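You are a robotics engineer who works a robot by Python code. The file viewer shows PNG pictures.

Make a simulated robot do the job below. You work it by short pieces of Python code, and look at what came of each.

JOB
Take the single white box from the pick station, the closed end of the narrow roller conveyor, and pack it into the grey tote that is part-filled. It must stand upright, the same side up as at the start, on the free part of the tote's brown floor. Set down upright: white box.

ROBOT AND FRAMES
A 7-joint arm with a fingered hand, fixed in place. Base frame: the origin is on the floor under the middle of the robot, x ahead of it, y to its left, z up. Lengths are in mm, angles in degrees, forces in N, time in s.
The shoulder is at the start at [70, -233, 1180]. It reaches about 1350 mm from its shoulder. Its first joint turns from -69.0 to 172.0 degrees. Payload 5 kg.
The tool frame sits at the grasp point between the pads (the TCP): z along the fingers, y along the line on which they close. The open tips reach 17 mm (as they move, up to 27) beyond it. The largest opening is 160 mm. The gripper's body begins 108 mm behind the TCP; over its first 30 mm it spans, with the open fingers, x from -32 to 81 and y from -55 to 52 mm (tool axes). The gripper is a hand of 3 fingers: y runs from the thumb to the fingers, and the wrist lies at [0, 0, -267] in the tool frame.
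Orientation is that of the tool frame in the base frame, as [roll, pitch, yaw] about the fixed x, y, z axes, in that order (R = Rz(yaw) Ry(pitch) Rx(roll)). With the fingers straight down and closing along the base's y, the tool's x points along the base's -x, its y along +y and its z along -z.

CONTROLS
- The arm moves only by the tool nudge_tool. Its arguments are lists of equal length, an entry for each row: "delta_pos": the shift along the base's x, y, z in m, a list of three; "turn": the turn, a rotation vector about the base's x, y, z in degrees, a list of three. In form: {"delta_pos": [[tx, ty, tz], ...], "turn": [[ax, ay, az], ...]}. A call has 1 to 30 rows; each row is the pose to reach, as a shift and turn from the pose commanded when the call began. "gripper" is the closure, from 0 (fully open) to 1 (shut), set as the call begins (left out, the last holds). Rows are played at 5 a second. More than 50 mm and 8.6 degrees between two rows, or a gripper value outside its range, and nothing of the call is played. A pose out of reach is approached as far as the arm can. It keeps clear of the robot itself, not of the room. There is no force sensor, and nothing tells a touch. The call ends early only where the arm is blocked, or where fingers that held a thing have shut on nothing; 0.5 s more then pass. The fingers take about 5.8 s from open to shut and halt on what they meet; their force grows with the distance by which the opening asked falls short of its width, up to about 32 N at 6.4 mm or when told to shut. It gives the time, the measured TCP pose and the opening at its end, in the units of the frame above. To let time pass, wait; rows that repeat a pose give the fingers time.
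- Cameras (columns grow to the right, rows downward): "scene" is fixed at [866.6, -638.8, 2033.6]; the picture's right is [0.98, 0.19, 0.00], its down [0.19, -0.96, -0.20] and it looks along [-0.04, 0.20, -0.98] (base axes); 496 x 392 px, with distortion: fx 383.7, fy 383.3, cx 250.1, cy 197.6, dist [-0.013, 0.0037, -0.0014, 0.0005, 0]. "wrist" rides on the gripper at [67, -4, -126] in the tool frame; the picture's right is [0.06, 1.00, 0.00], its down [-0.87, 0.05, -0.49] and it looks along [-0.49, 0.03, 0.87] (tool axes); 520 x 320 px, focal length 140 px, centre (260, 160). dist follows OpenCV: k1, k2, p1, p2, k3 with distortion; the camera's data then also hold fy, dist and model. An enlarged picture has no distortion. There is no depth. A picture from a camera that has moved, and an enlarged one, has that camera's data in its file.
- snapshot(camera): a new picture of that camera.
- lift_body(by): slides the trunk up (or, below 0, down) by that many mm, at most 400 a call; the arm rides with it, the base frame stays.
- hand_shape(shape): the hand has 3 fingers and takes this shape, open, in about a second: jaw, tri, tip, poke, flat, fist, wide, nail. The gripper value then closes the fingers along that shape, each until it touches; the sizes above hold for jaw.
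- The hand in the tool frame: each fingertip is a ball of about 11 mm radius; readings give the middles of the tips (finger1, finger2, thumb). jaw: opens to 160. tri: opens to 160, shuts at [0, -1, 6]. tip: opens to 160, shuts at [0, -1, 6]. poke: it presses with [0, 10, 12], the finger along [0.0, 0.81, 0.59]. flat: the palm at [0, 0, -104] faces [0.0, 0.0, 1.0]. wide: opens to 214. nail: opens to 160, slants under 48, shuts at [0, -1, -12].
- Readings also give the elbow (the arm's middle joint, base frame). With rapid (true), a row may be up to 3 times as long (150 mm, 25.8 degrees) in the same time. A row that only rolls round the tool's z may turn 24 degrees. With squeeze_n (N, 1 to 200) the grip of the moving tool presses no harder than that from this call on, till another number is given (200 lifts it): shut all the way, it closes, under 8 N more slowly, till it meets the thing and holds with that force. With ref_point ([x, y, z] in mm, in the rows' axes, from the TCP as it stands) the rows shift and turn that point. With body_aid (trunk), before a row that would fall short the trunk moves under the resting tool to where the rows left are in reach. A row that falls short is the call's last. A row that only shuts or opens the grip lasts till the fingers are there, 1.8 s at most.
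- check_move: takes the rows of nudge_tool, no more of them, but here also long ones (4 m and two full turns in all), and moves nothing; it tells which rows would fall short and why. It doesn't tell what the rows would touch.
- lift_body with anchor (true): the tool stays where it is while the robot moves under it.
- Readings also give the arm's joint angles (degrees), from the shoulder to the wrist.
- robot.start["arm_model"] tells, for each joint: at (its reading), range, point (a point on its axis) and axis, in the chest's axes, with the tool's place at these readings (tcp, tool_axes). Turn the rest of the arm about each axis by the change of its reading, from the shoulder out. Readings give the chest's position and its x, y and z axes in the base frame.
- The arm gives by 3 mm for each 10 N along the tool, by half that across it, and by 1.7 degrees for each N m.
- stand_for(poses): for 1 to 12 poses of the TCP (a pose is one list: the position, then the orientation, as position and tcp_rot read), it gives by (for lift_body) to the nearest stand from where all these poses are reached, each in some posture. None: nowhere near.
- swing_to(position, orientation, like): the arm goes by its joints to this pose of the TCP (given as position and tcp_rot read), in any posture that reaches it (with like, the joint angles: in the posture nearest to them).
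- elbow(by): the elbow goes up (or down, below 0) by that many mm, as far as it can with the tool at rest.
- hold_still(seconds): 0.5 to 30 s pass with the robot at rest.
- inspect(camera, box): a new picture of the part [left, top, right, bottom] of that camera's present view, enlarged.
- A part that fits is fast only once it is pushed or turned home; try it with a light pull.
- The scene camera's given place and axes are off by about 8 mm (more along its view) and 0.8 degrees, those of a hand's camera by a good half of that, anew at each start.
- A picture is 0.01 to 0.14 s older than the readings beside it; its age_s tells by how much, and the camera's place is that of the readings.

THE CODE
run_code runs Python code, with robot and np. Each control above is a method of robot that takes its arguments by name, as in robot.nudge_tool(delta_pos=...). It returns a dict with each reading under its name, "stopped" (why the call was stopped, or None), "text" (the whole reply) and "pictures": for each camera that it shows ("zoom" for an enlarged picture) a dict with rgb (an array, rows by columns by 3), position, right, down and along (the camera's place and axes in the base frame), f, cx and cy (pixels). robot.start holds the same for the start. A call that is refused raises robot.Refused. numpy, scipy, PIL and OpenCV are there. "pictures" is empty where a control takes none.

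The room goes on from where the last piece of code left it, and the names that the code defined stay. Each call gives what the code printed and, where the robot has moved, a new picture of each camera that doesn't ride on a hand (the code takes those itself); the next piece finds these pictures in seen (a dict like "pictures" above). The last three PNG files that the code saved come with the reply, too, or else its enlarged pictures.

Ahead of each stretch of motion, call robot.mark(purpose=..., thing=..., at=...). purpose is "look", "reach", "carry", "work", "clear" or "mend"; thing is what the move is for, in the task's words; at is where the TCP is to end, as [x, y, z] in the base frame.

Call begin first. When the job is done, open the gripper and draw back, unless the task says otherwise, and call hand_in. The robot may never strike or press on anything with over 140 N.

Request:
begin()

```text
The code runs in /workdir/runs/start0.
clock: 0.0
position: [402.4, -566.0, 960.7]
tcp_rot: [180.0, -0.1, 179.9]
grip_width: 159.6
shape: jaw
fingertips: [[14.9, 90.2, 7.2], [-15.3, 89.6, 7.0], [-0.4, -91.8, 5.3]]
joint angles: [21.8, 113.7, -17.3, 136.2, -78.0, 19.1, 40.2]
elbow: [24.3, -751.8, 1392.1]
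trunk travel left (down, up): [-570.0, 370.0]
chest position: [1.3, -7.0, 1179.3]
chest axes: [[1.0, 0.0, -0.0014], [0.0, 1.0, 0.0058], [0.0014, -0.0058, 1.0]]
at 0 s; pictures: scene
```

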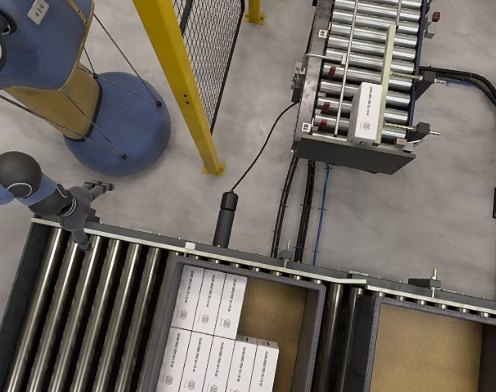

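```python
from PIL import Image
print({k:v for k,v in robot.start.items() if k!='pictures'})
p=robot.start['pictures']['scene']
print({k:v for k,v in p.items() if k!='rgb'})
def sv(p,name,s=1):
    im=Image.fromarray(np.asarray(p['rgb']).astype(np.uint8))
    if s!=1: im=im.resize((int(im.width*s),int(im.height*s)),Image.LANCZOS)
    im.save(name)
sv(p,'scene.png',2.5)
r=robot.inspect(camera='scene',box=[325,70,410,155]); zb=r['pictures']['zoom']; sv(zb,'zb.png')
print({k:v for k,v in zb.items() if k!='rgb'}, zb['rgb'].shape)
r=robot.inspect(camera='scene',box=[140,240,340,392]); zt=r['pictures']['zoom']; sv(zt,'zt.png')
print({k:v for k,v in zt.items() if k!='rgb'}, zt['rgb'].shape)
```

```text
{'stopped': None, 'text': 'clock: 0.0\nposition: [402.4, -566.0, 960.7]\ntcp_rot: [180.0, -0.1, 179.9]\ngrip_width: 159.6\nshape: jaw\nfingertips: [[14.9, 90.2, 7.2], [-15.3, 89.6, 7.0], [-0.4, -91.8, 5.3]]\njoint angles: [21.8, 113.7, -17.3, 136.2, -78.0, 19.1, 40.2]\nelbow: [24.3, -751.8, 1392.1]\ntrunk travel left (down, up): [-570.0, 370.0]\nchest position: [1.3, -7.0, 1179.3]\nchest axes: [[1.0, 0.0, -0.0014], [0.0, 1.0, 0.0058], [0.0014, -0.0058, 1.0]]', 'clock': 0.0, 'position': [402.4, -566.0, 960.7], 'tcp_rot': [180.0, -0.1, 179.9], 'grip_width': 159.6, 'shape': 'jaw', 'fingertips': [[14.9, 90.2, 7.2], [-15.3, 89.6, 7.0], [-0.4, -91.8, 5.3]], 'joint angles': [21.8, 113.7, -17.3, 136.2, -78.0, 19.1, 40.2], 'elbow': [24.3, -751.8, 1392.1], 'trunk travel left (down, up)': [-570.0, 370.0], 'chest position': [1.3, -7.0, 1179.3], 'chest axes': [[1.0, 0.0, -0.0014], [0.0, 1.0, 0.0058], [0.0014, -0.0058, 1.0]], 'arm_model': {'at': [21.75, 113.67, -17.35, 136.15, -77.96, 19.06, 40.15], 'range': [[-66.0, 170.0], [-23.0, 147.0], [-147.0, 147.0], [2.0, 144.0], [-84.0, 84.0], [-115.0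, 115.0], [-172.0, 172.0]], 'point': [[68.3, -138.4, 1.4], [68.3, -226.3, 2.0], [43.2, -380.3, 65.6], [21.7, -743.9, 218.1], [380.5, -526.5, 145.2], [400.5, -551.0, 56.4], [400.6, -551.6, 1.4]], 'axis': [[0.0, -1.0, 0.0058], [-0.9283, -0.0022, -0.3719], [-0.1493, -0.9137, 0.378], [-0.0484, 0.3886, 0.9201], [0.6088, -0.7189, 0.3356], [0.7644, 0.6448, -0.0055], [0.0019, -0.0108, -0.9999]], 'slides': [False, False, False, False, False, False, False], 'tcp': [401.0, -553.9, -210.3], 'tool_axes': [[-1.0, 0.0, -0.0019], [0.0, 0.9999, -0.0108], [0.0019, -0.0108, -0.9999]]}}
{'position': array([ 866.6, -638.8, 2033.6]), 'right': array([0.9811, 0.1934, 0.    ]), 'down': array([ 0.1894, -0.9605, -0.2039]), 'along': array([-0.0394,  0.2001, -0.979 ]), 'f': 383.7, 'cx': 250.1, 'cy': 197.6, 'fy': 383.3, 'dist': array([-0.013 ,  0.0037, -0.0014,  0.0005,  0.    ]), 'model': 'radial', 'age_s': 0.025}
{'position': array([ 866.6, -638.8, 2033.6]), 'right': array([0.9811, 0.1934, 0.    ]), 'down': array([ 0.1894, -0.9605, -0.2039]), 'along': array([-0.0394,  0.2001, -0.979 ]), 'f': 1746.4, 'cx': -287.1, 'cy': 581.9, 'age_s': 0.025} (388, 496, 3)
{'position': array([ 866.6, -638.8, 2033.6]), 'right': array([0.9811, 0.1934, 0.    ]), 'down': array([ 0.1894, -0.9605, -0.2039]), 'along': array([-0.0394,  0.2001, -0.979 ]), 'f': 946.3, 'cx': 273.2, 'cy': -100.2, 'age_s': 0.025} (388, 496, 3)
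at 0 s; pictures: scene.png, zb.png, zt.png
```

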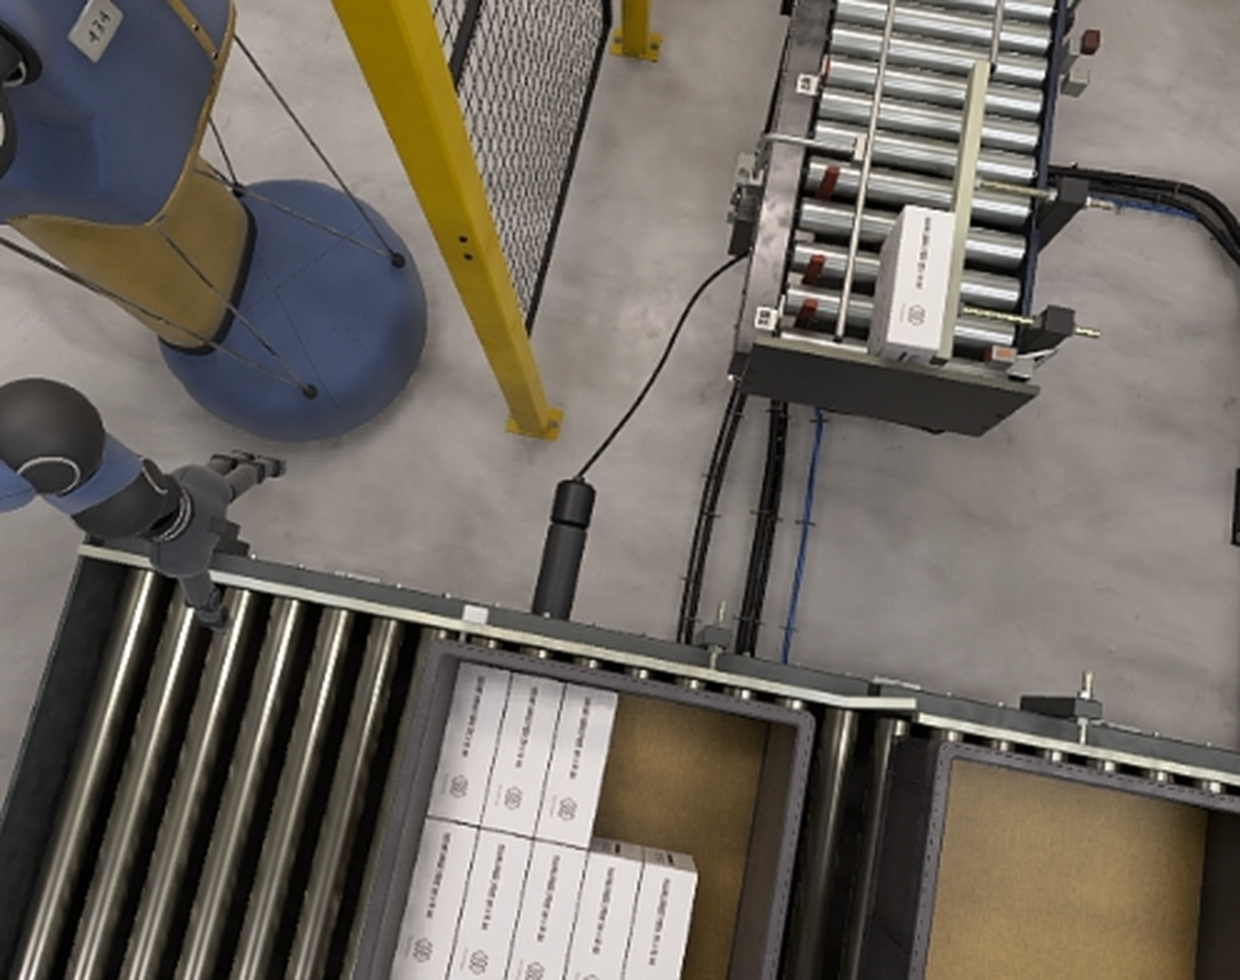

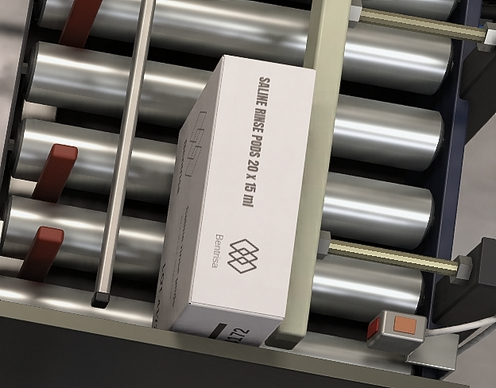

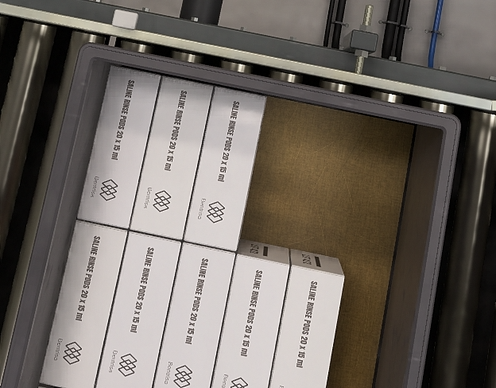

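```python
r=robot.snapshot(camera='wrist'); w0=r['pictures']['wrist']; sv(w0,'w0.png',2.5)
print({k:v for k,v in w0.items() if k!='rgb'})
sv(zb,'zb.png',2.5); sv(zt,'zt.png',2.5)
```

```text
{'position': array([ 338.3, -569. , 1086.2]), 'right': array([-0.062 ,  0.9981,  0.0014]), 'down': array([0.8693, 0.0533, 0.4914]), 'along': array([ 0.4903,  0.0318, -0.8709]), 'f': 140.1, 'cx': 260.0, 'cy': 160.0, 'age_s': 0.045}
at 0 s; pictures: w0.png, zb.png, zt.png
```

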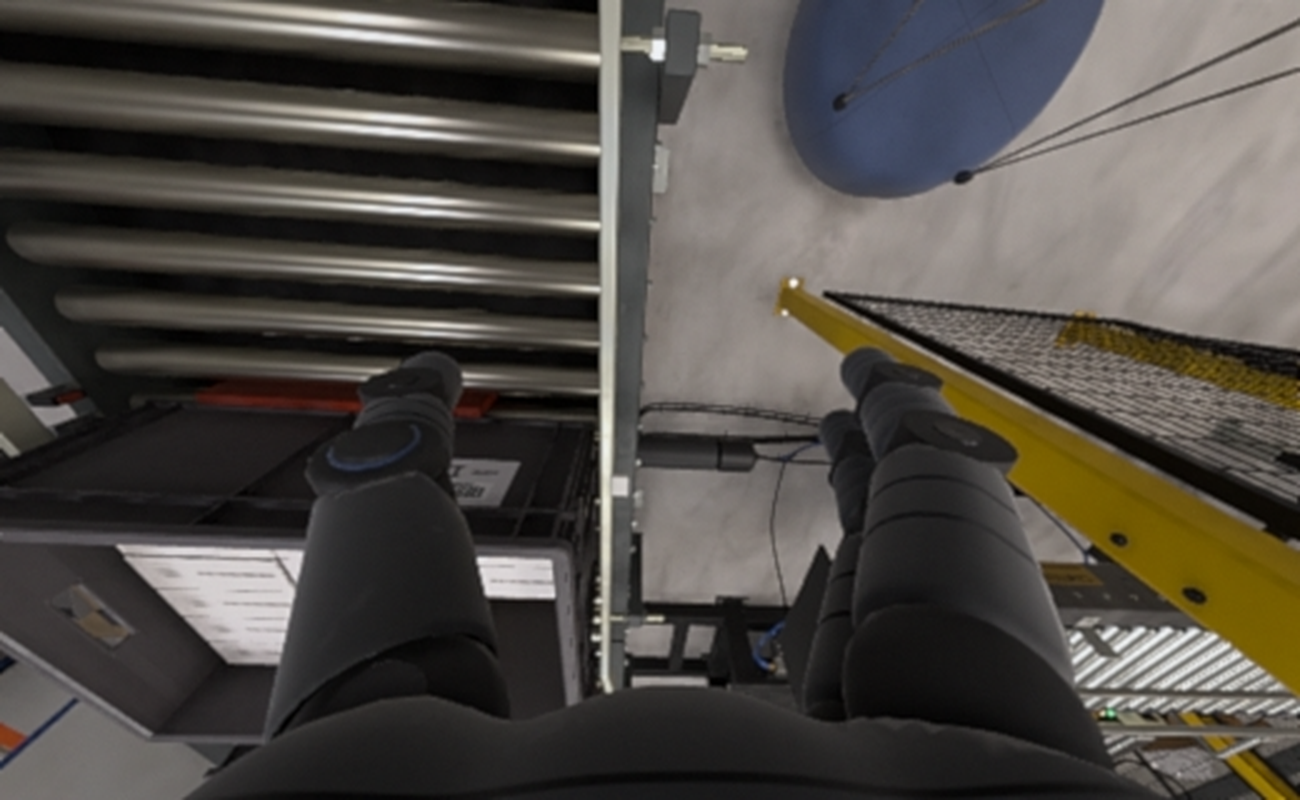

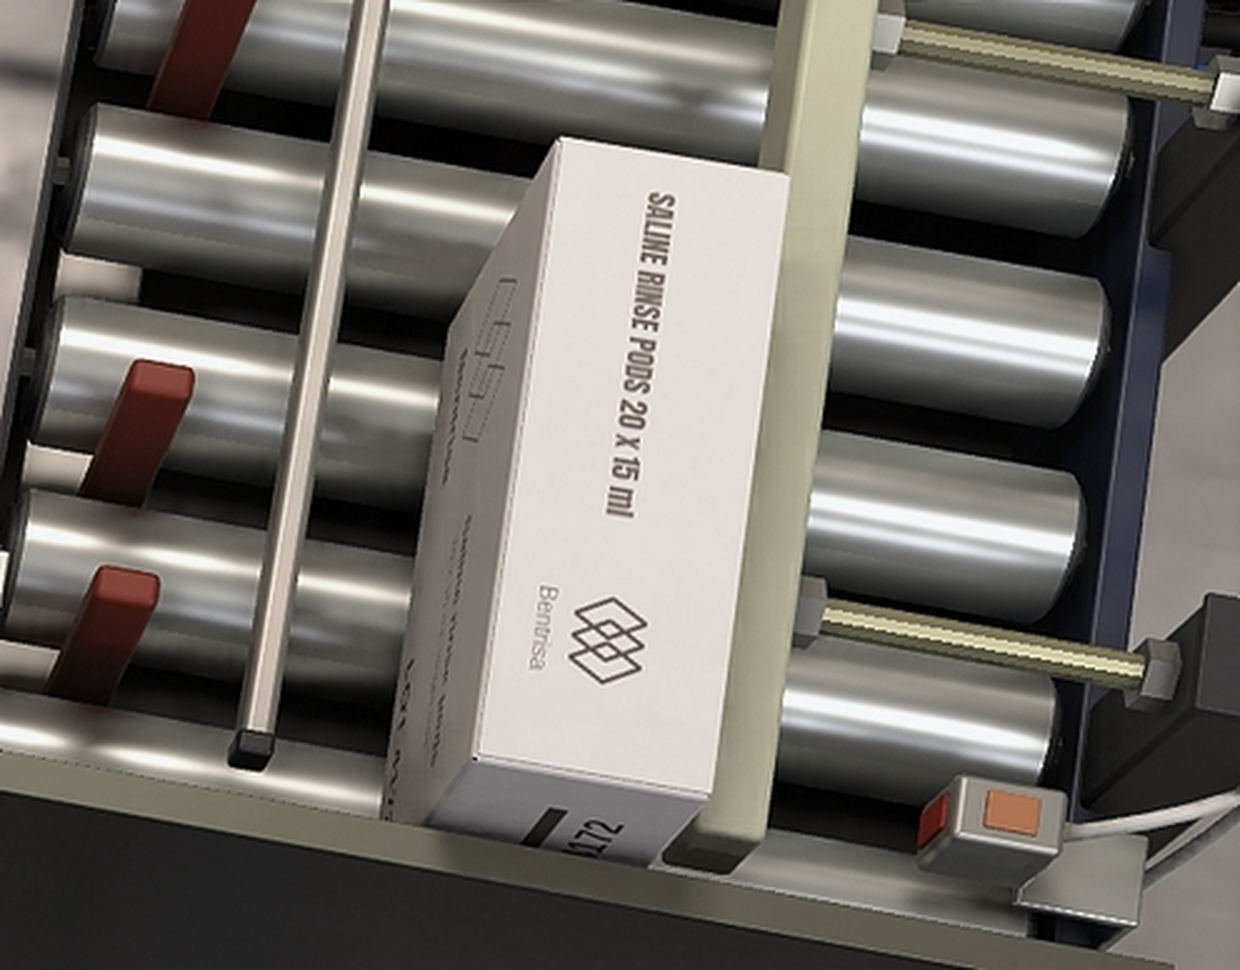

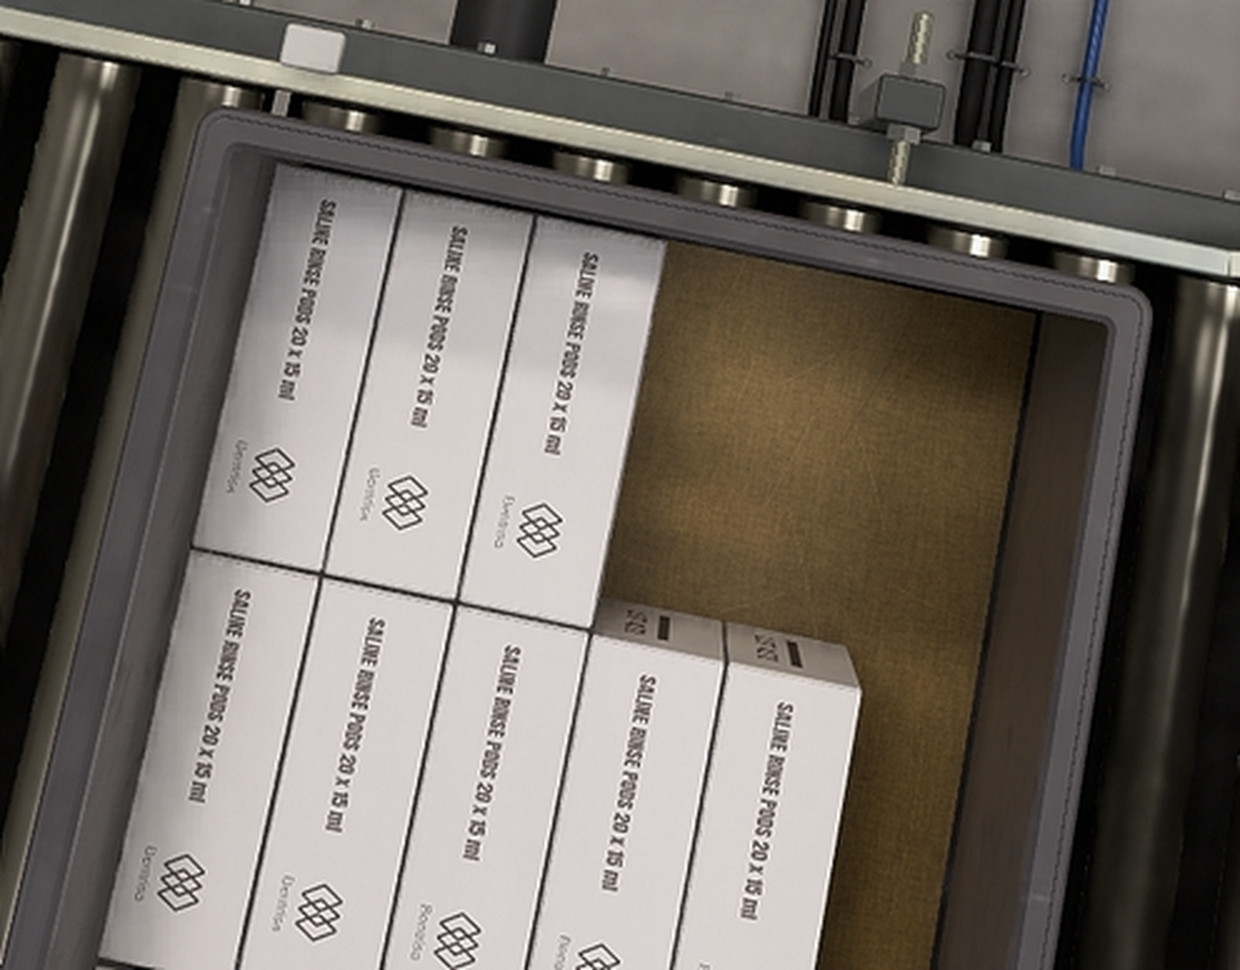

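```python
import cv2
def ray(p,u,v):
    fy=p.get('fy',p['f'])
    if 'dist' in p and p['dist'] is not None:
        K=np.array([[p['f'],0,p['cx']],[0,fy,p['cy']],[0,0,1.]])
        x,y=cv2.undistortPoints(np.array([[[u,v]]],float),K,np.array(p['dist'],float))[0,0]
    else:
        x=(u-p['cx'])/p['f']; y=(v-p['cy'])/fy
    d=x*np.array(p['right'])+y*np.array(p['down'])+np.array(p['along'])
    return np.array(p['position'],float),d/np.linalg.norm(d)
def atz(p,u,v,z):
    o,d=ray(p,u,v); return o+d*(z-o[2])/d[2]
def proj(p,X):
    d=np.array(X,float)-p['position']; z=d@p['along']
    return np.array([p['cx']+p['f']*(d@p['right'])/z,p['cy']+p.get('fy',p['f'])*(d@p['down'])/z])
def tri(*obs):
    A=np.zeros((3,3));b=np.zeros(3);rs=[]
    for p,u,v in obs:
        o,d=ray(p,u,v);M=np.eye(3)-np.outer(d,d);A+=M;b+=M@o;rs.append((o,M))
    X=np.linalg.solve(A,b)
    return X.round(1),[round(float(np.linalg.norm(M@(X-o))),1) for o,M in rs]
np.set_printoptions(suppress=True,precision=1)
sc0=robot.start['pictures']['scene']
print('post foot',atz(sc0,533/2.5,425/2.5,0))
print('post',tri((sc0,533/2.5,425/2.5),(w0,790/2.5,297/2.5)))
print('bolts',tri((sc0,463/2.5,239/2.5),(w0,1194/2.5,595/2.5)),tri((sc0,468/2.5,257/2.5),(w0,1118/2.5,540/2.5)))
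print('white tag',tri((sc0,476/2.5,614/2.5),(w0,621/2.5,486/2.5)))
r=robot.inspect(camera='wrist',box=[180,190,280,290]); wz1=r['pictures']['zoom']; sv(wz1,'wz1.png',2.5)
r=robot.inspect(camera='wrist',box=[400,210,520,320]); wz2=r['pictures']['zoom']; sv(wz2,'wz2.png',2.5)
r=robot.inspect(camera='wrist',box=[0,190,140,320]); wz3=r['pictures']['zoom']; sv(wz3,'wz3.png',2.5)
```

```text
post foot [ 555.8 -110.2    0. ]
post (array([ 559.6, -118.8,    4.5]), [7.7, 7.7])
bolts (array([ 566.5, -139.1,  931.3]), [6.0, 6.0]) (array([ 565.3, -140.6,  882.9]), [6.3, 6.3])
white tag (array([ 651.8, -580.7,  755. ]), [5.0, 5.0])
at 0 s; pictures: wz1.png, wz2.png, wz3.png
```

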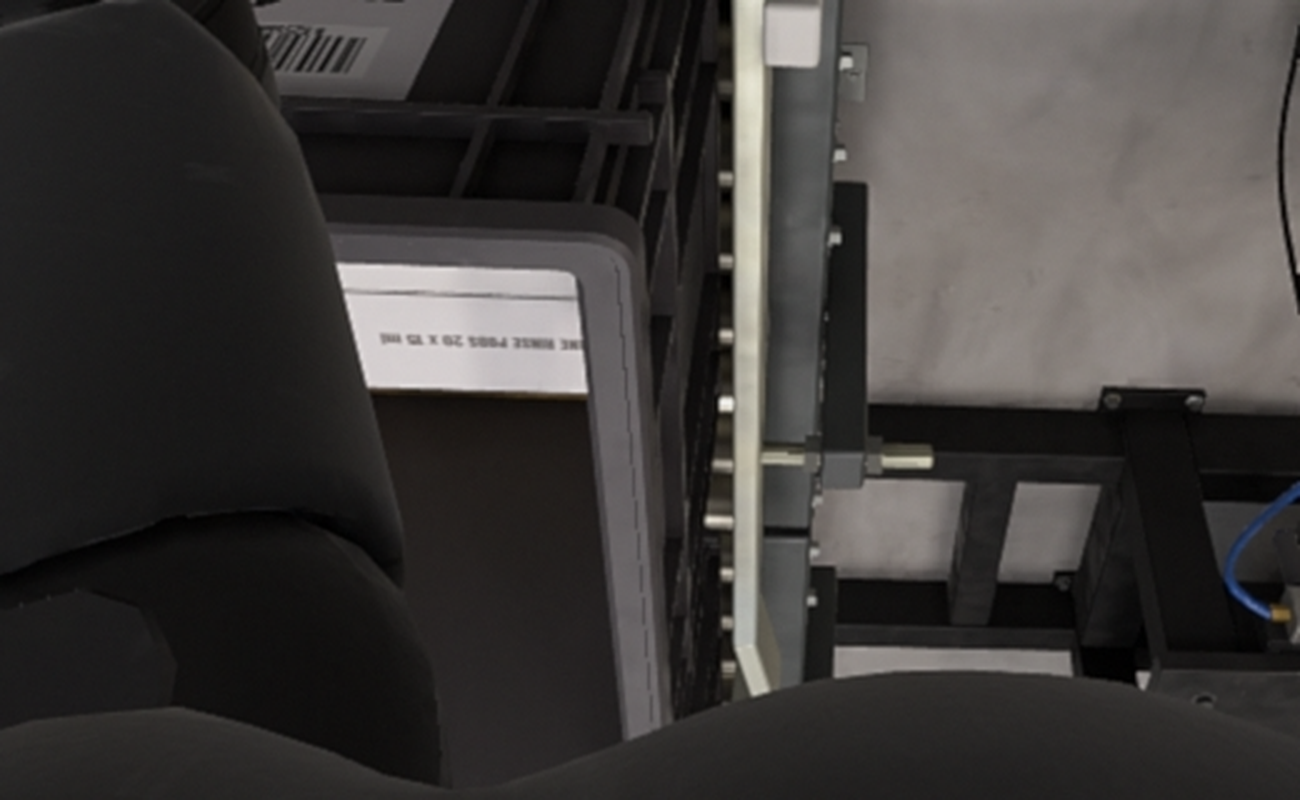

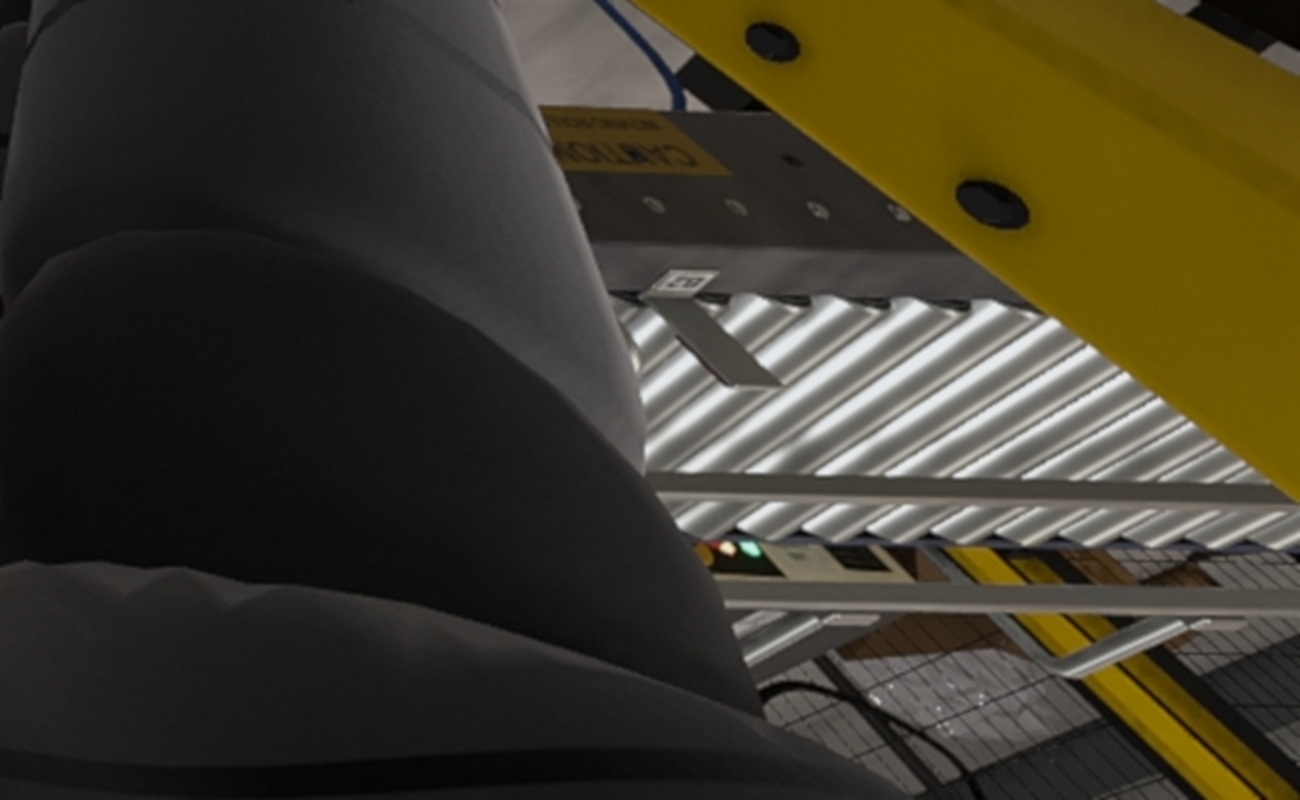

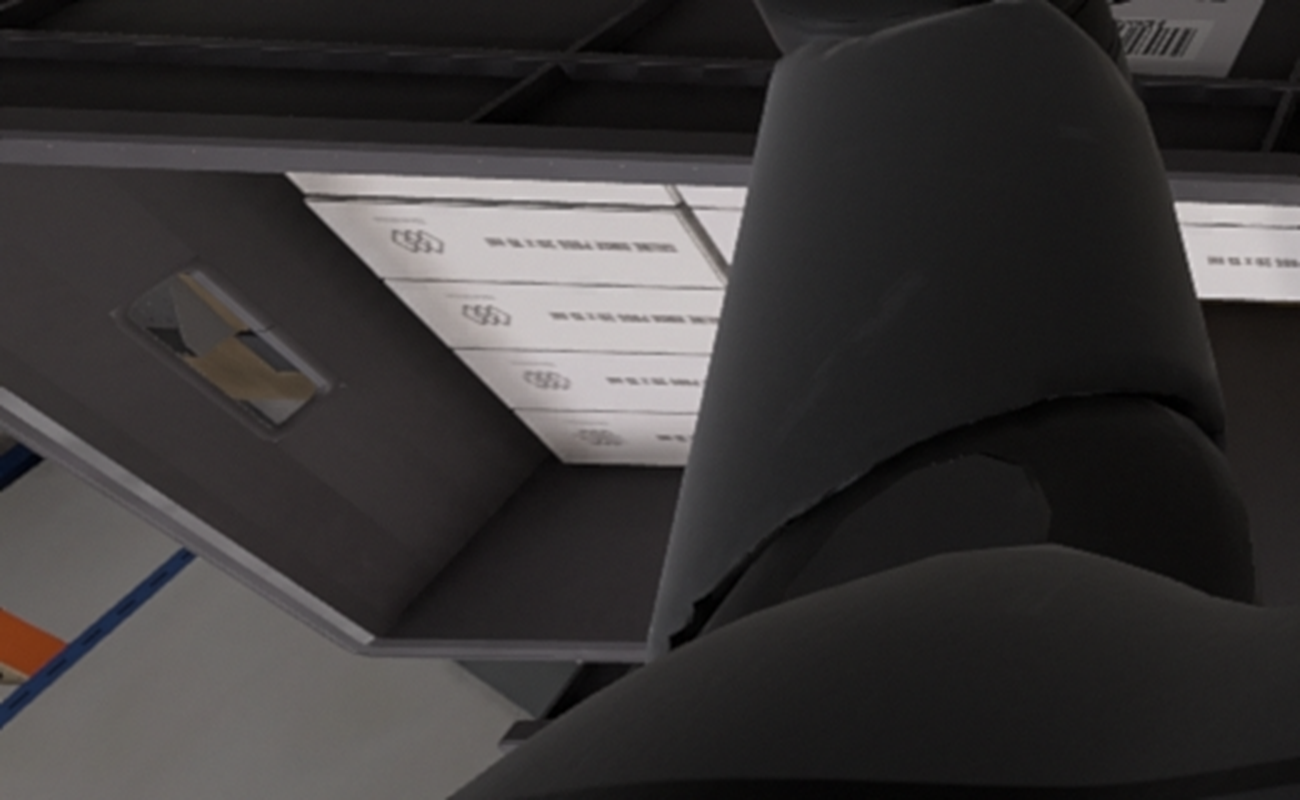

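```python
S=2.5
def o(p,u,v): return (p,u/S,v/S)
print('rim inner corner',tri(o(zt,232,146),o(wz1,578,272)))
print('ml of 3rd box',tri(o(zt,552,452),o(wz1,382,339)))
print('stud tip',tri(o(zt,925,12),o(wz1,933,457)))
print('white tag',tri(o(zt,313,47),o(wz1,792,35)))
print('tag 2',tri(o(sc0,807,84),o(wz2,685,282)))
r=robot.inspect(camera='scene',box=[280,10,440,180]); zs=r['pictures']['zoom']; sv(zs,'zs.png',2.5)
r=robot.inspect(camera='scene',box=[0,130,140,270]); zh=r['pictures']['zoom']; sv(zh,'zh.png',2.5)
r=robot.inspect(camera='scene',box=[220,265,330,360]); zf=r['pictures']['zoom']; sv(zf,'zf.png',2.5)
```

```text
rim inner corner (array([ 642.1, -639.7,  869.4]), [3.6, 3.6])
ml of 3rd box (array([ 819.7, -759.2,  779.4]), [5.0, 5.0])
stud tip (array([ 972.8, -498.8,  738.1]), [6.5, 6.5])
white tag (array([ 651.1, -582. ,  755.9]), [5.7, 5.7])
tag 2 (array([968.6, 305.5, 721.9]), [9.2, 9.2])
at 0 s; pictures: zs.png, zh.png, zf.png
```

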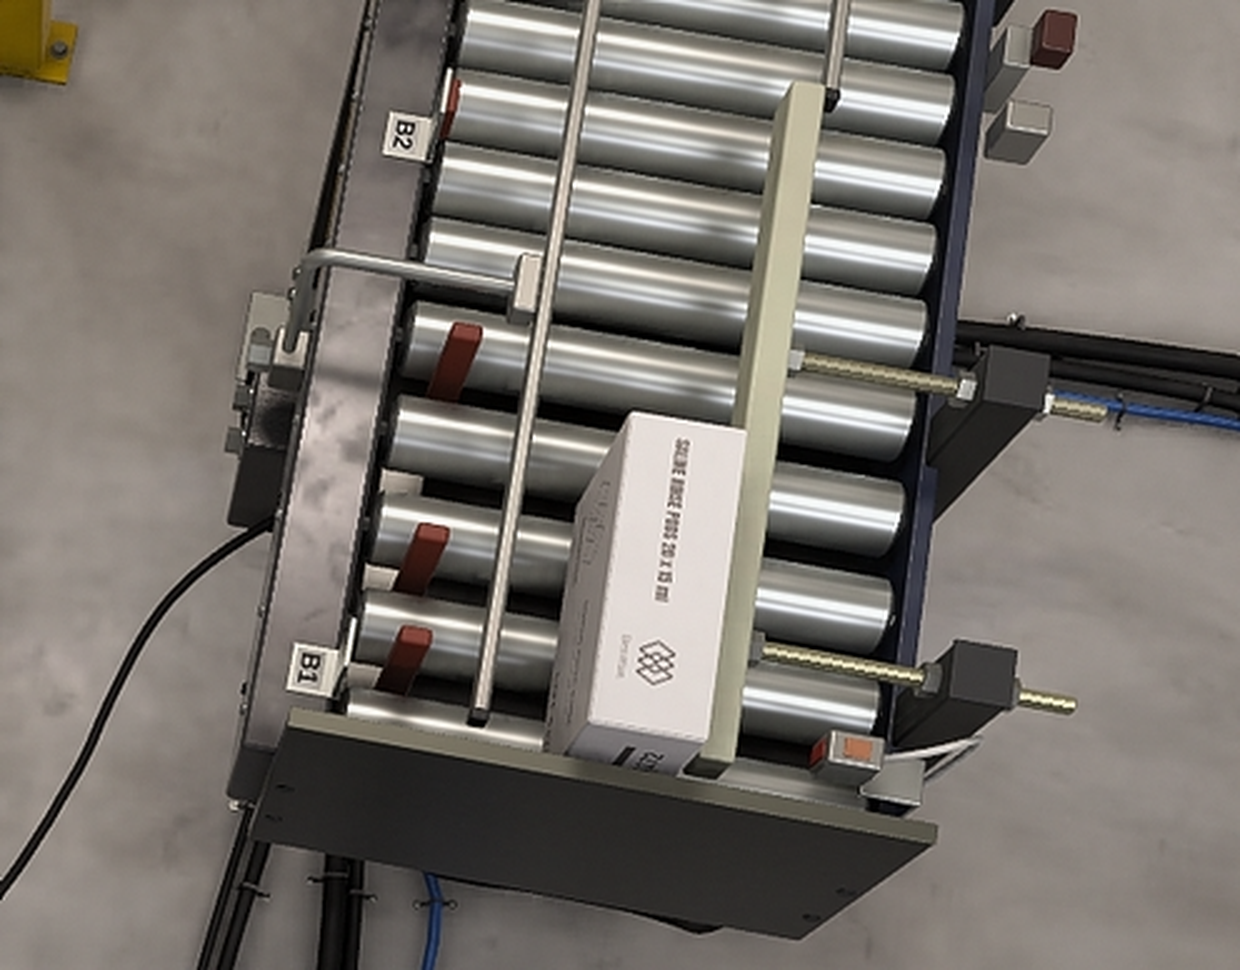

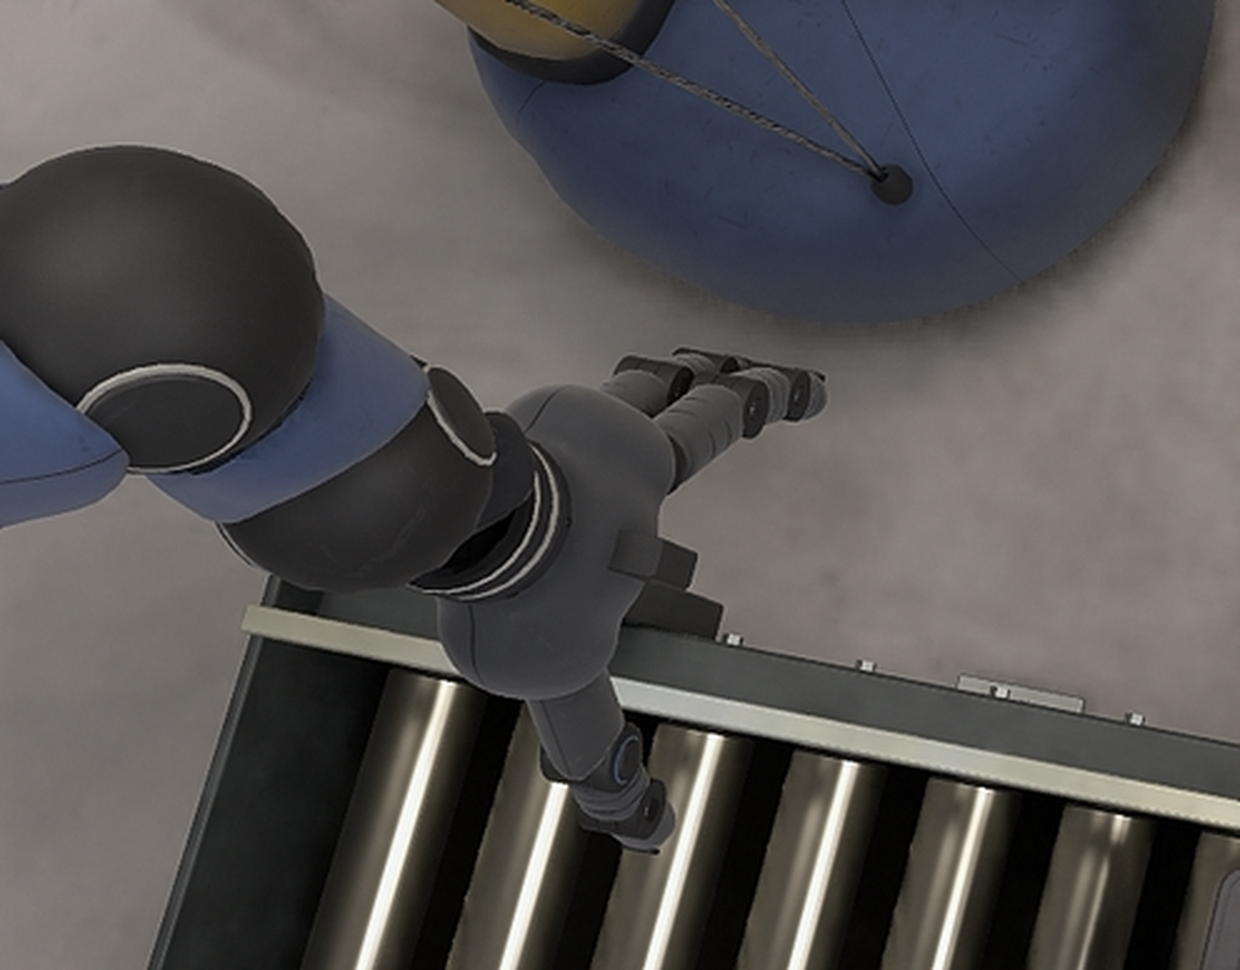

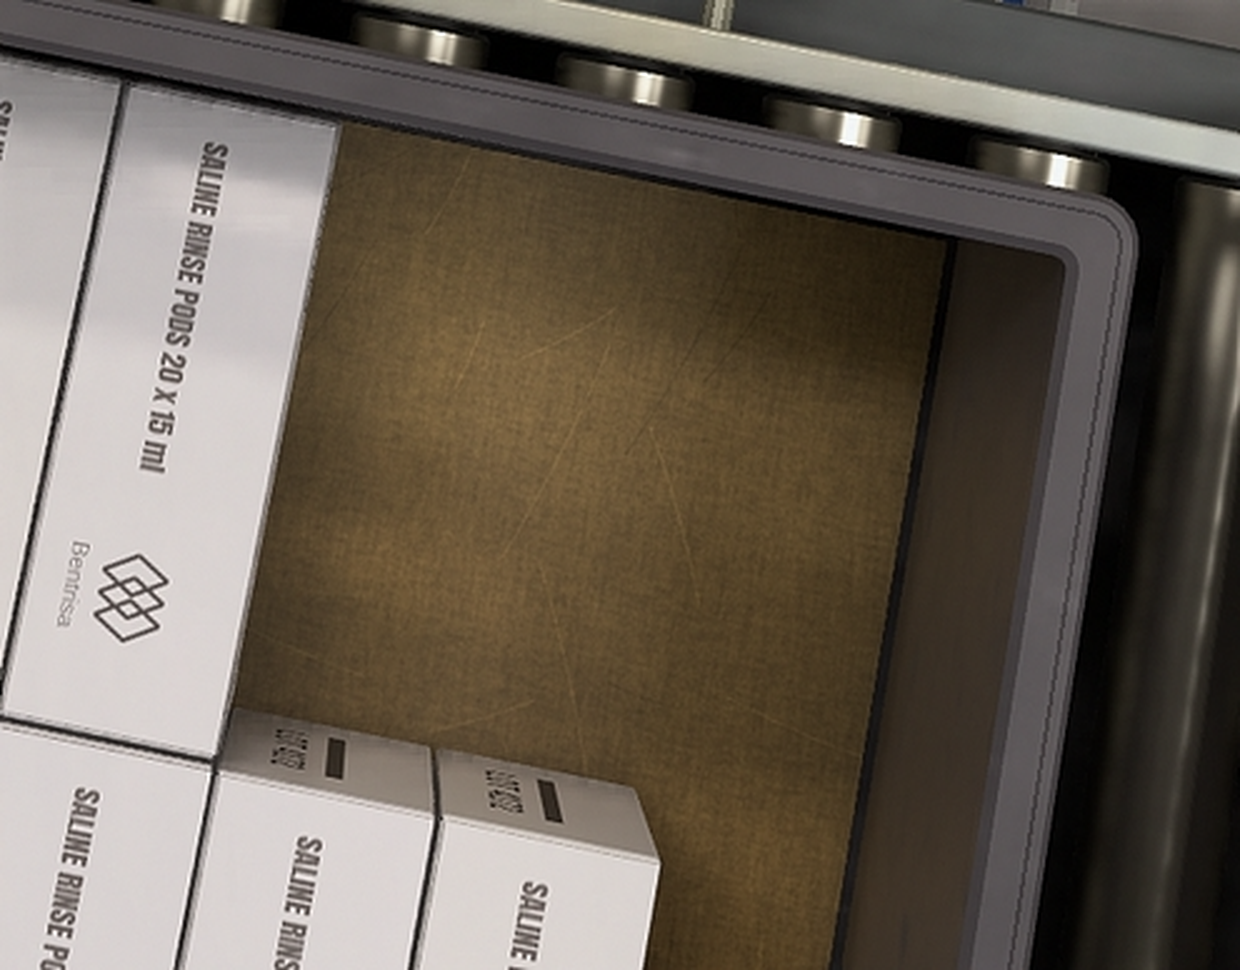

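```python
def az(p,u,v,z): return atz(p,u/S,v/S,z)
zt_top=779
for n,(u,v) in dict(a=(192,549),b=(322,573),c=(457,602),d=(590,631),e=(727,662),f=(860,689),g=(667,241),h=(535,217),i=(404,190),j=(97,960)).items():
    print(n,az(zt,u,v,zt_top))
print('rim'); 
for u,v in [(232,146),(1110,322),(1030,960),(205,105),(1155,292),(1060,960)]: print(az(zt,u,v,869))
print('bottom corner of last box')
print(az(zf,660,861,779))
for z in (700,680,660,640,620): print(z,az(zf,636,788,z),az(zf,948,240,z),az(zf,832,960,z))
print('pick box')
for z in (800,820,840,860,880):
    P=[az(zb,u,v,z) for u,v in [(560,137),(789,176),(711,794),(473,757)]]
    print(z,np.array(P)[:,:2].ravel(),[round(np.linalg.norm(P[i]-P[(i+1)%4]),1) for i in range(4)])
for z in (690,710,730): print(az(zb,447,330,z))
from scipy.spatial.transform import Rotation as Rot
R0=Rot.from_euler('xyz',robot.start['tcp_rot'],degrees=True).as_matrix()
for t in robot.start['fingertips']: print(proj(zh,np.array(robot.start['position'])+R0@np.array(t))*S)
```

```text
a [ 652.3 -835.9  779. ]
b [ 719.4 -834.5  779. ]
c [ 789.3 -834.9  779. ]
d [ 857.8 -835.5  779. ]
e [ 928.2 -836.6  779. ]
f [ 995.9 -836.3  779. ]
g [ 858.4 -639.7  779. ]
h [ 788.6 -641.   779. ]
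i [ 718.8 -640.7  779. ]
j [  651.8 -1031.7   779. ]
rim
[ 642.8 -636.2  869. ]
[1074.4 -635.9  869. ]
[1083.1 -921.5  869. ]
[ 625.3 -619.5  869. ]
[1093.4 -617.9  869. ]
[1096.5 -918.9  869. ]
bottom corner of last box
[ 996.6 -836.9  779. ]
700 [ 993.1 -828.8  700. ] [1064.2 -638.3  700. ] [1064.5 -868.2  700. ]
680 [ 995.  -831.7  680. ] [1067.2 -638.2  680. ] [1067.4 -871.7  680. ]
660 [ 996.9 -834.5  660. ] [1070.1 -638.2  660. ] [1070.4 -875.1  660. ]
640 [ 998.8 -837.4  640. ] [1073.1 -638.2  640. ] [1073.4 -878.5  640. ]
620 [1000.7 -840.2  620. ] [1076.1 -638.2  620. ] [1076.3 -882.   620. ]
pick box
800 [1122.8   96.1 1193.6   96.8 1195.8 -107.  1124.6 -109.1] [np.float64(70.8), np.float64(203.8), np.float64(71.2), np.float64(205.3)]
820 [1118.7   84.2 1188.3   84.9 1190.4 -115.6 1120.4 -117.7] [np.float64(69.7), np.float64(200.5), np.float64(70.1), np.float64(202.0)]
840 [1114.5   72.3 1183.    72.9 1185.1 -124.2 1116.2 -126.3] [np.float64(68.5), np.float64(197.2), np.float64(68.9), np.float64(198.6)]
860 [1110.4   60.4 1177.7   61.  1179.8 -132.9 1112.  -134.9] [np.float64(67.4), np.float64(193.9), np.float64(67.8), np.float64(195.3)]
880 [1106.2   48.5 1172.4   49.1 1174.4 -141.5 1107.8 -143.5] [np.float64(66.2), np.float64(190.6), np.float64(66.6), np.float64(192.0)]
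[1118.3   85.1  690. ]
[1114.5   74.3  710. ]
[1110.8   63.5  730. ]
[716.9 401.5]
[785.8 416.5]
[628.4 836.7]
at 0 s; pictures: none, as the robot has not moved
```

```python
# post outline
for (u,v) in [(332,0),(380,0),(432,0),(513,425),(535,430),(550,420)]:
    o_,d_=ray(sc0,u/S,v/S); print((u,v),o_+d_*(-140-o_[1])/d_[1])
def along_y(pw,uv,ps,uvs):
    # line parallel to base y seen in two cameras
    o1,d1=ray(pw,uv[0]/S,uv[1]/S);o2,d2=ray(ps,uvs[0]/S,uvs[1]/S)
    t=np.linalg.solve(np.array([[d1[0],-d2[0]],[d1[2],-d2[2]]]),(o2-o1)[[0,2]])
    return o1+t[0]*d1,o2+t[1]*d2
print('left rail',along_y(wz2,(660,484),zs,(580,90)))
print('right round rail',along_y(wz2,(740,595),zs,(838,40)))
AM=robot.start['arm_model']
q0=np.array(AM['at']);PT=np.array(AM['point']);AX=np.array(AM['axis']);AX/=np.linalg.norm(AX,axis=1)[:,None];RG=np.array(AM['range'])
CH=np.array(robot.start['chest position']);CA=np.array(robot.start['chest axes']).T
def fk(q,dz=0,ch=None,ca=None):
    ch=CH if ch is None else ch; ca=CA if ca is None else ca
    R=np.eye(3);t=np.zeros(3);pts=[]
    for i in range(7):
        pts.append(R@PT[i]+t)
        Ri=Rot.from_rotvec(AX[i]*np.radians(q[i]-q0[i])).as_matrix()
        t=t+R@(PT[i]-Ri@PT[i]);R=R@Ri
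    pts.append(R@np.array(AM['tcp'])+t)
    pts=np.array(pts)@ca.T+ch+[0,0,dz]
    return pts,ca@R@np.array(AM['tool_axes']).T
print(fk(q0)[0]); print(np.array2string(fk(q0)[1],precision=3))
def grasp_R(a,b,side=1):
    a,b=np.radians([a,b]); z=np.array([np.sin(a),np.cos(a)*np.sin(b),-np.cos(a)*np.cos(b)])
    x=side*np.array([0,-np.cos(b),-np.sin(b)]); return np.c_[x,np.cross(z,x),z]
P0=np.array(robot.start['position'])
for a,b in [(0,0),(7,25),(10,25),(5,35)]:
    R=grasp_R(a,b); T=np.array([1147,-31,820.])
    print(a,b,robot.check_move(delta_pos=[((T-P0)/1000).tolist()],turn=[Rot.from_matrix(R@R0.T).as_rotvec(degrees=True).tolist()])['text'])
    print(robot.stand_for(poses=[T.tolist()+Rot.from_matrix(R).as_euler('xyz',degrees=True).tolist()])['text'])
```

```text
(332, 0) [ 523.4 -140.  1349.4]
(380, 0) [ 566.6 -140.  1359.6]
(432, 0) [ 611.9 -140.  1370.2]
(513, 425) [ 527.1 -140.    83.1]
(535, 430) [ 573.9 -140.    76.5]
(550, 420) [ 614.4 -140.   179.1]
left rail (array([1061.2,  258.2,  793.7]), array([1061.2,  316.2,  793.7]))
right round rail (array([1219. ,  425.5,  794.5]), array([1219. ,  383.8,  794.5]))
[[  69.6 -145.4 1179.8]
 [  69.6 -233.3 1179.9]
 [  44.6 -387.7 1242.6]
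 [  23.3 -752.2 1393.1]
 [ 382.  -534.3 1320.9]
 [ 401.9 -558.3 1231.9]
 [ 401.9 -558.6 1176.9]
 [ 402.  -559.7  965.2]]
[[-1.    -0.     0.001]
 [ 0.     1.    -0.005]
 [-0.001 -0.005 -1.   ]]
0 0 would fall short: row 1 (row 1: joint 1, 2 at its end (1 is at the shoulder); short by 378.0 mm and 36.0 degrees; no clear posture reaches the last pose from here; it does with the tool turned by [0.0, -30.0, 0.0] degrees about the base axes; with body_aid the robot looks for a place from which the rows are in reach)
fingertips at the last pose, as now bent (base frame): [[1058.0, -44.0, 814.0], [1058.0, -14.0, 814.0], [1240.0, -29.0, 816.0]]
by: None
7 25 would fall short: row 1 (row 1: joint 1, 2 at its end (1 is at the shoulder); short by 273.0 mm and 27.0 degrees; another posture of the arm reaches the last pose; with body_aid the robot looks for a place from which the rows are in reach)
fingertips at the last pose, as now bent (base frame): [[1059.0, -35.0, 799.0], [1059.0, -8.0, 811.0], [1240.0, -31.0, 827.0]]
by: None
10 25 would fall short: row 1 (row 1: joint 1, 2 at its end (1 is at the shoulder); short by 265.0 mm and 26.0 degrees; another posture of the arm reaches the last pose; with body_aid the robot looks for a place from which the rows are in reach)
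fingertips at the last pose, as now bent (base frame): [[1060.0, -33.0, 795.0], [1060.0, -6.0, 807.0], [1239.0, -33.0, 832.0]]
by: None
5 35 would fall short: row 1 (row 1: joint 1, 2 at its end (1 is at the shoulder); short by 249.0 mm and 25.0 degrees; another posture of the arm reaches the last pose; with body_aid the robot looks for a place from which the rows are in reach)
fingertips at the last pose, as now bent (base frame): [[1059.0, -33.0, 801.0], [1059.0, -8.0, 818.0], [1240.0, -31.0, 824.0]]
by: None
at 0 s; pictures: scene
```

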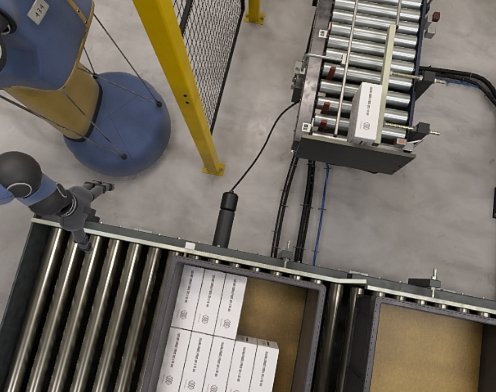

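```python
from scipy.optimize import least_squares, minimize
def post_clear(pts):
    # distance of arm centre line to post footprint x 520..600, y -145..-70
    best=1e9
    for i in range(1,7):
        s=np.linspace(0,1,25)[:,None];P=pts[i]*(1-s)+pts[i+1]*s
        dx=np.maximum(0,np.maximum(520-P[:,0],P[:,0]-600));dy=np.maximum(0,-145-P[:,1])
        best=min(best,np.hypot(dx,dy).min())
    return best
def ik(T,R,qi,dz=0,w=0.0,**kw):
    def f(q):
        p,Rq=fk(q,dz,**kw)
        return np.r_[p[-1]-T,Rot.from_matrix(Rq@R.T).as_rotvec()*300,(w+1e-3)*(q-qi)]
    s=least_squares(f,np.clip(qi,RG[:,0]+.01,RG[:,1]-.01),bounds=(RG[:,0],RG[:,1]),max_nfev=60)
    return s.x,np.linalg.norm(s.fun[:6])
rng=np.random.default_rng(0)
import time
t0=time.time()
for a,b,dz in [(7,25,0),(7,25,-100),(10,15,-100)]:
    R=grasp_R(a,b);T=np.array([1147,-35,822.]);out=[]
    for k in range(25):
        q,e=ik(T,R,rng.uniform(RG[:,0],RG[:,1]),dz)
        if e<0.5:
            p,_=fk(q,dz);out.append((post_clear(p),q,p[3]))
    print(a,b,dz)
    for c,q,el in sorted(out,key=lambda x:-x[0]): print('  ',round(c),q,el)
print(time.time()-t0)
```

```text
7 25 0
   94 [  97.3    2.6 -147.    32.5  -15.3   57.4  -12.2] [ 630.9 -238.3 1220.2]
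   83 [  81.9   -1.3   11.7    2.   -45.4  -71.4 -134.8] [ 630.7 -228.  1137.3]
   79 [  79.1   -2.    14.2    7.8  -46.8  -75.3 -133.6] [ 627.9 -223.2 1109.6]
   76 [  94.3    1.2 -136.9   25.2  -35.1   57.   -30.7] [ 632.  -219.6 1194.3]
   71 [  93.7    0.8 -135.8   23.6  -37.5   57.2  -33.1] [ 632.  -214.4 1189.2]
   68 [  93.4    0.4 -135.3   22.5  -38.9   57.3  -34.5] [ 631.9 -210.8 1186.1]
   61 [  92.7   -0.2 -134.5   20.5  -41.1   57.7  -36.8] [ 631.6 -204.1 1180.3]
   58 [  92.4   -0.5 -134.3   19.6  -42.    57.9  -37.7] [ 631.4 -200.8 1177.6]
   57 [  92.3   -0.7 -134.2   19.3  -42.2   58.   -38. ] [ 631.3 -199.7 1176.6]
   56 [  92.3   -0.7 -134.2   19.   -42.5   58.1  -38.2] [ 631.3 -198.8 1175.9]
   54 [  92.1   -1.  -134.1   18.4  -43.    58.3  -38.7] [ 631.1 -196.6 1174.1]
   34 [ 85.   -8.2  37.2   2.   45.5 -71.4 138. ] [ 629.1 -176.  1161.3]
   22 [  69.9   -8.4   24.    29.1  -27.1  -90.5 -153.8] [ 605.3 -166.6 1020.8]
   20 [ 83.2  -9.5  35.    6.6  46.8 -74.4 136.8] [ 626.6 -161.7 1144.3]
   18 [  88.6   -5.1 -136.8    7.4  -46.8   64.1  -43.2] [ 625.8 -157.9 1139.3]
   13 [  69.2   -9.3   24.    31.2  -20.7  -91.6 -159.8] [ 602.  -157.4 1014.1]
   0 [ 74.3 -12.2  23.5  24.2  36.7 -87.6 147.7] [ 610.4 -129.5 1064.1]
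   0 [ 69.1 -11.7  21.5  33.2  10.7 -92.5 172. ] [ 598.3 -132.7 1015.4]
7 25 -100
   83 [ 101.1    1.9 -138.    28.5  -36.7   60.4  -28.9] [ 626.5 -227.  1160.5]
   72 [  99.9    0.9 -136.    25.1  -42.2   60.7  -34.2] [ 627.7 -215.8 1149.6]
   70 [  99.6    0.7 -135.7   24.3  -43.2   60.8  -35.2] [ 627.9 -213.3 1147.4]
   70 [  99.6    0.7 -135.7   24.3  -43.2   60.8  -35.2] [ 627.9 -213.2 1147.4]
   63 [  99.    -0.  -135.1   22.3  -45.5   61.2  -37.5] [ 628.3 -206.2 1141.3]
   62 [  98.9   -0.2 -135.    21.9  -46.    61.3  -38. ] [ 628.4 -204.7 1140. ]
   58 [  98.5   -0.6 -134.8   20.7  -47.1   61.6  -39.1] [ 628.5 -200.5 1136.6]
   29 [ 90.5  -8.6  34.1   2.   51.1 -77.  135.9] [ 627.7 -170.5 1115.9]
   29 [ 90.5  -8.6  34.1   2.   51.1 -77.  135.9] [ 627.7 -170.5 1115.9]
   24 [ 89.8  -9.   33.1   3.7  51.7 -78.2 135.4] [ 627.4 -165.3 1109.6]
   7 [  93.4   -6.4 -140.9    5.   -52.    71.2  -44.9] [ 625.6 -146.7 1083.5]
   0 [ 75.7 -12.   17.8  31.4  30.5 -97.5 157. ] [ 612.8 -127.3  977.9]
   0 [ 74.3 -12.   18.3  34.   22.6 -98.4 164.1] [ 610.3 -127.8  964.8]
10 15 -100
   55 [ 103.5   -1.2 -142.1   31.   -42.1   54.3  -30.6] [ 622.  -198.7 1181.5]
   36 [ 100.6   -3.  -137.2   23.3  -52.7   53.7  -41.3] [ 624.5 -178.  1155.2]
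   35 [ 100.5   -3.1 -137.1   23.1  -52.9   53.8  -41.5] [ 624.6 -177.3 1154.5]
   35 [ 100.4   -3.1 -137.1   23.   -53.    53.8  -41.6] [ 624.6 -176.9 1154.1]
   30 [  99.8   -3.7 -136.7   21.2  -54.6   54.   -43.4] [ 624.7 -171.2 1148.3]
   29 [  99.8   -3.7 -136.7   21.1  -54.7   54.   -43.5] [ 624.7 -171.  1148.1]
   29 [  99.8   -3.7 -136.7   21.1  -54.7   54.   -43.5] [ 624.7 -170.8 1148. ]
   0 [ 85.6 -13.4  19.2  13.1  59.  -81.4 131.4] [ 619.7 -115.  1072.9]
   0 [ 85.3 -13.5  18.7  13.6  58.8 -82.  131.6] [ 619.6 -114.4 1070.3]
   0 [ 79.2 -13.2   9.2  24.4  51.6 -91.6 139.9] [ 614.8 -110.5 1014. ]
   0 [ 90.8 -11.7  28.7   2.8  58.7 -71.8 131. ] [ 622.5 -136.8 1120.3]
   0 [ 85.8 -13.4  19.6  12.8  59.1 -81.1 131.3] [ 619.9 -115.5 1074.6]
   0 [ 73.  -12.    5.8  36.   30.4 -97.8 160.4] [ 606.4 -119.9  954.8]
   0 [ 83.1 -13.6  14.8  17.5  57.1 -85.8 133.7] [ 618.1 -110.9 1050.1]
   0 [ 75.9 -12.6   6.2  30.5  43.1 -95.4 148.5] [ 611.  -114.4  982.6]
   0 [ 85.  -13.5  18.2  14.1  58.6 -82.5 131.8] [ 619.4 -113.7 1067.6]
   0 [ 75.6 -12.6   6.1  31.   42.2 -95.7 149.4] [ 610.6 -114.9  980. ]
   0 [ 91.2 -11.5  29.2   2.   58.4 -71.1 131.3] [ 622.7 -139.2 1123.8]
4.3607518672943115
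at 0 s; pictures: none, as the robot has not moved
```

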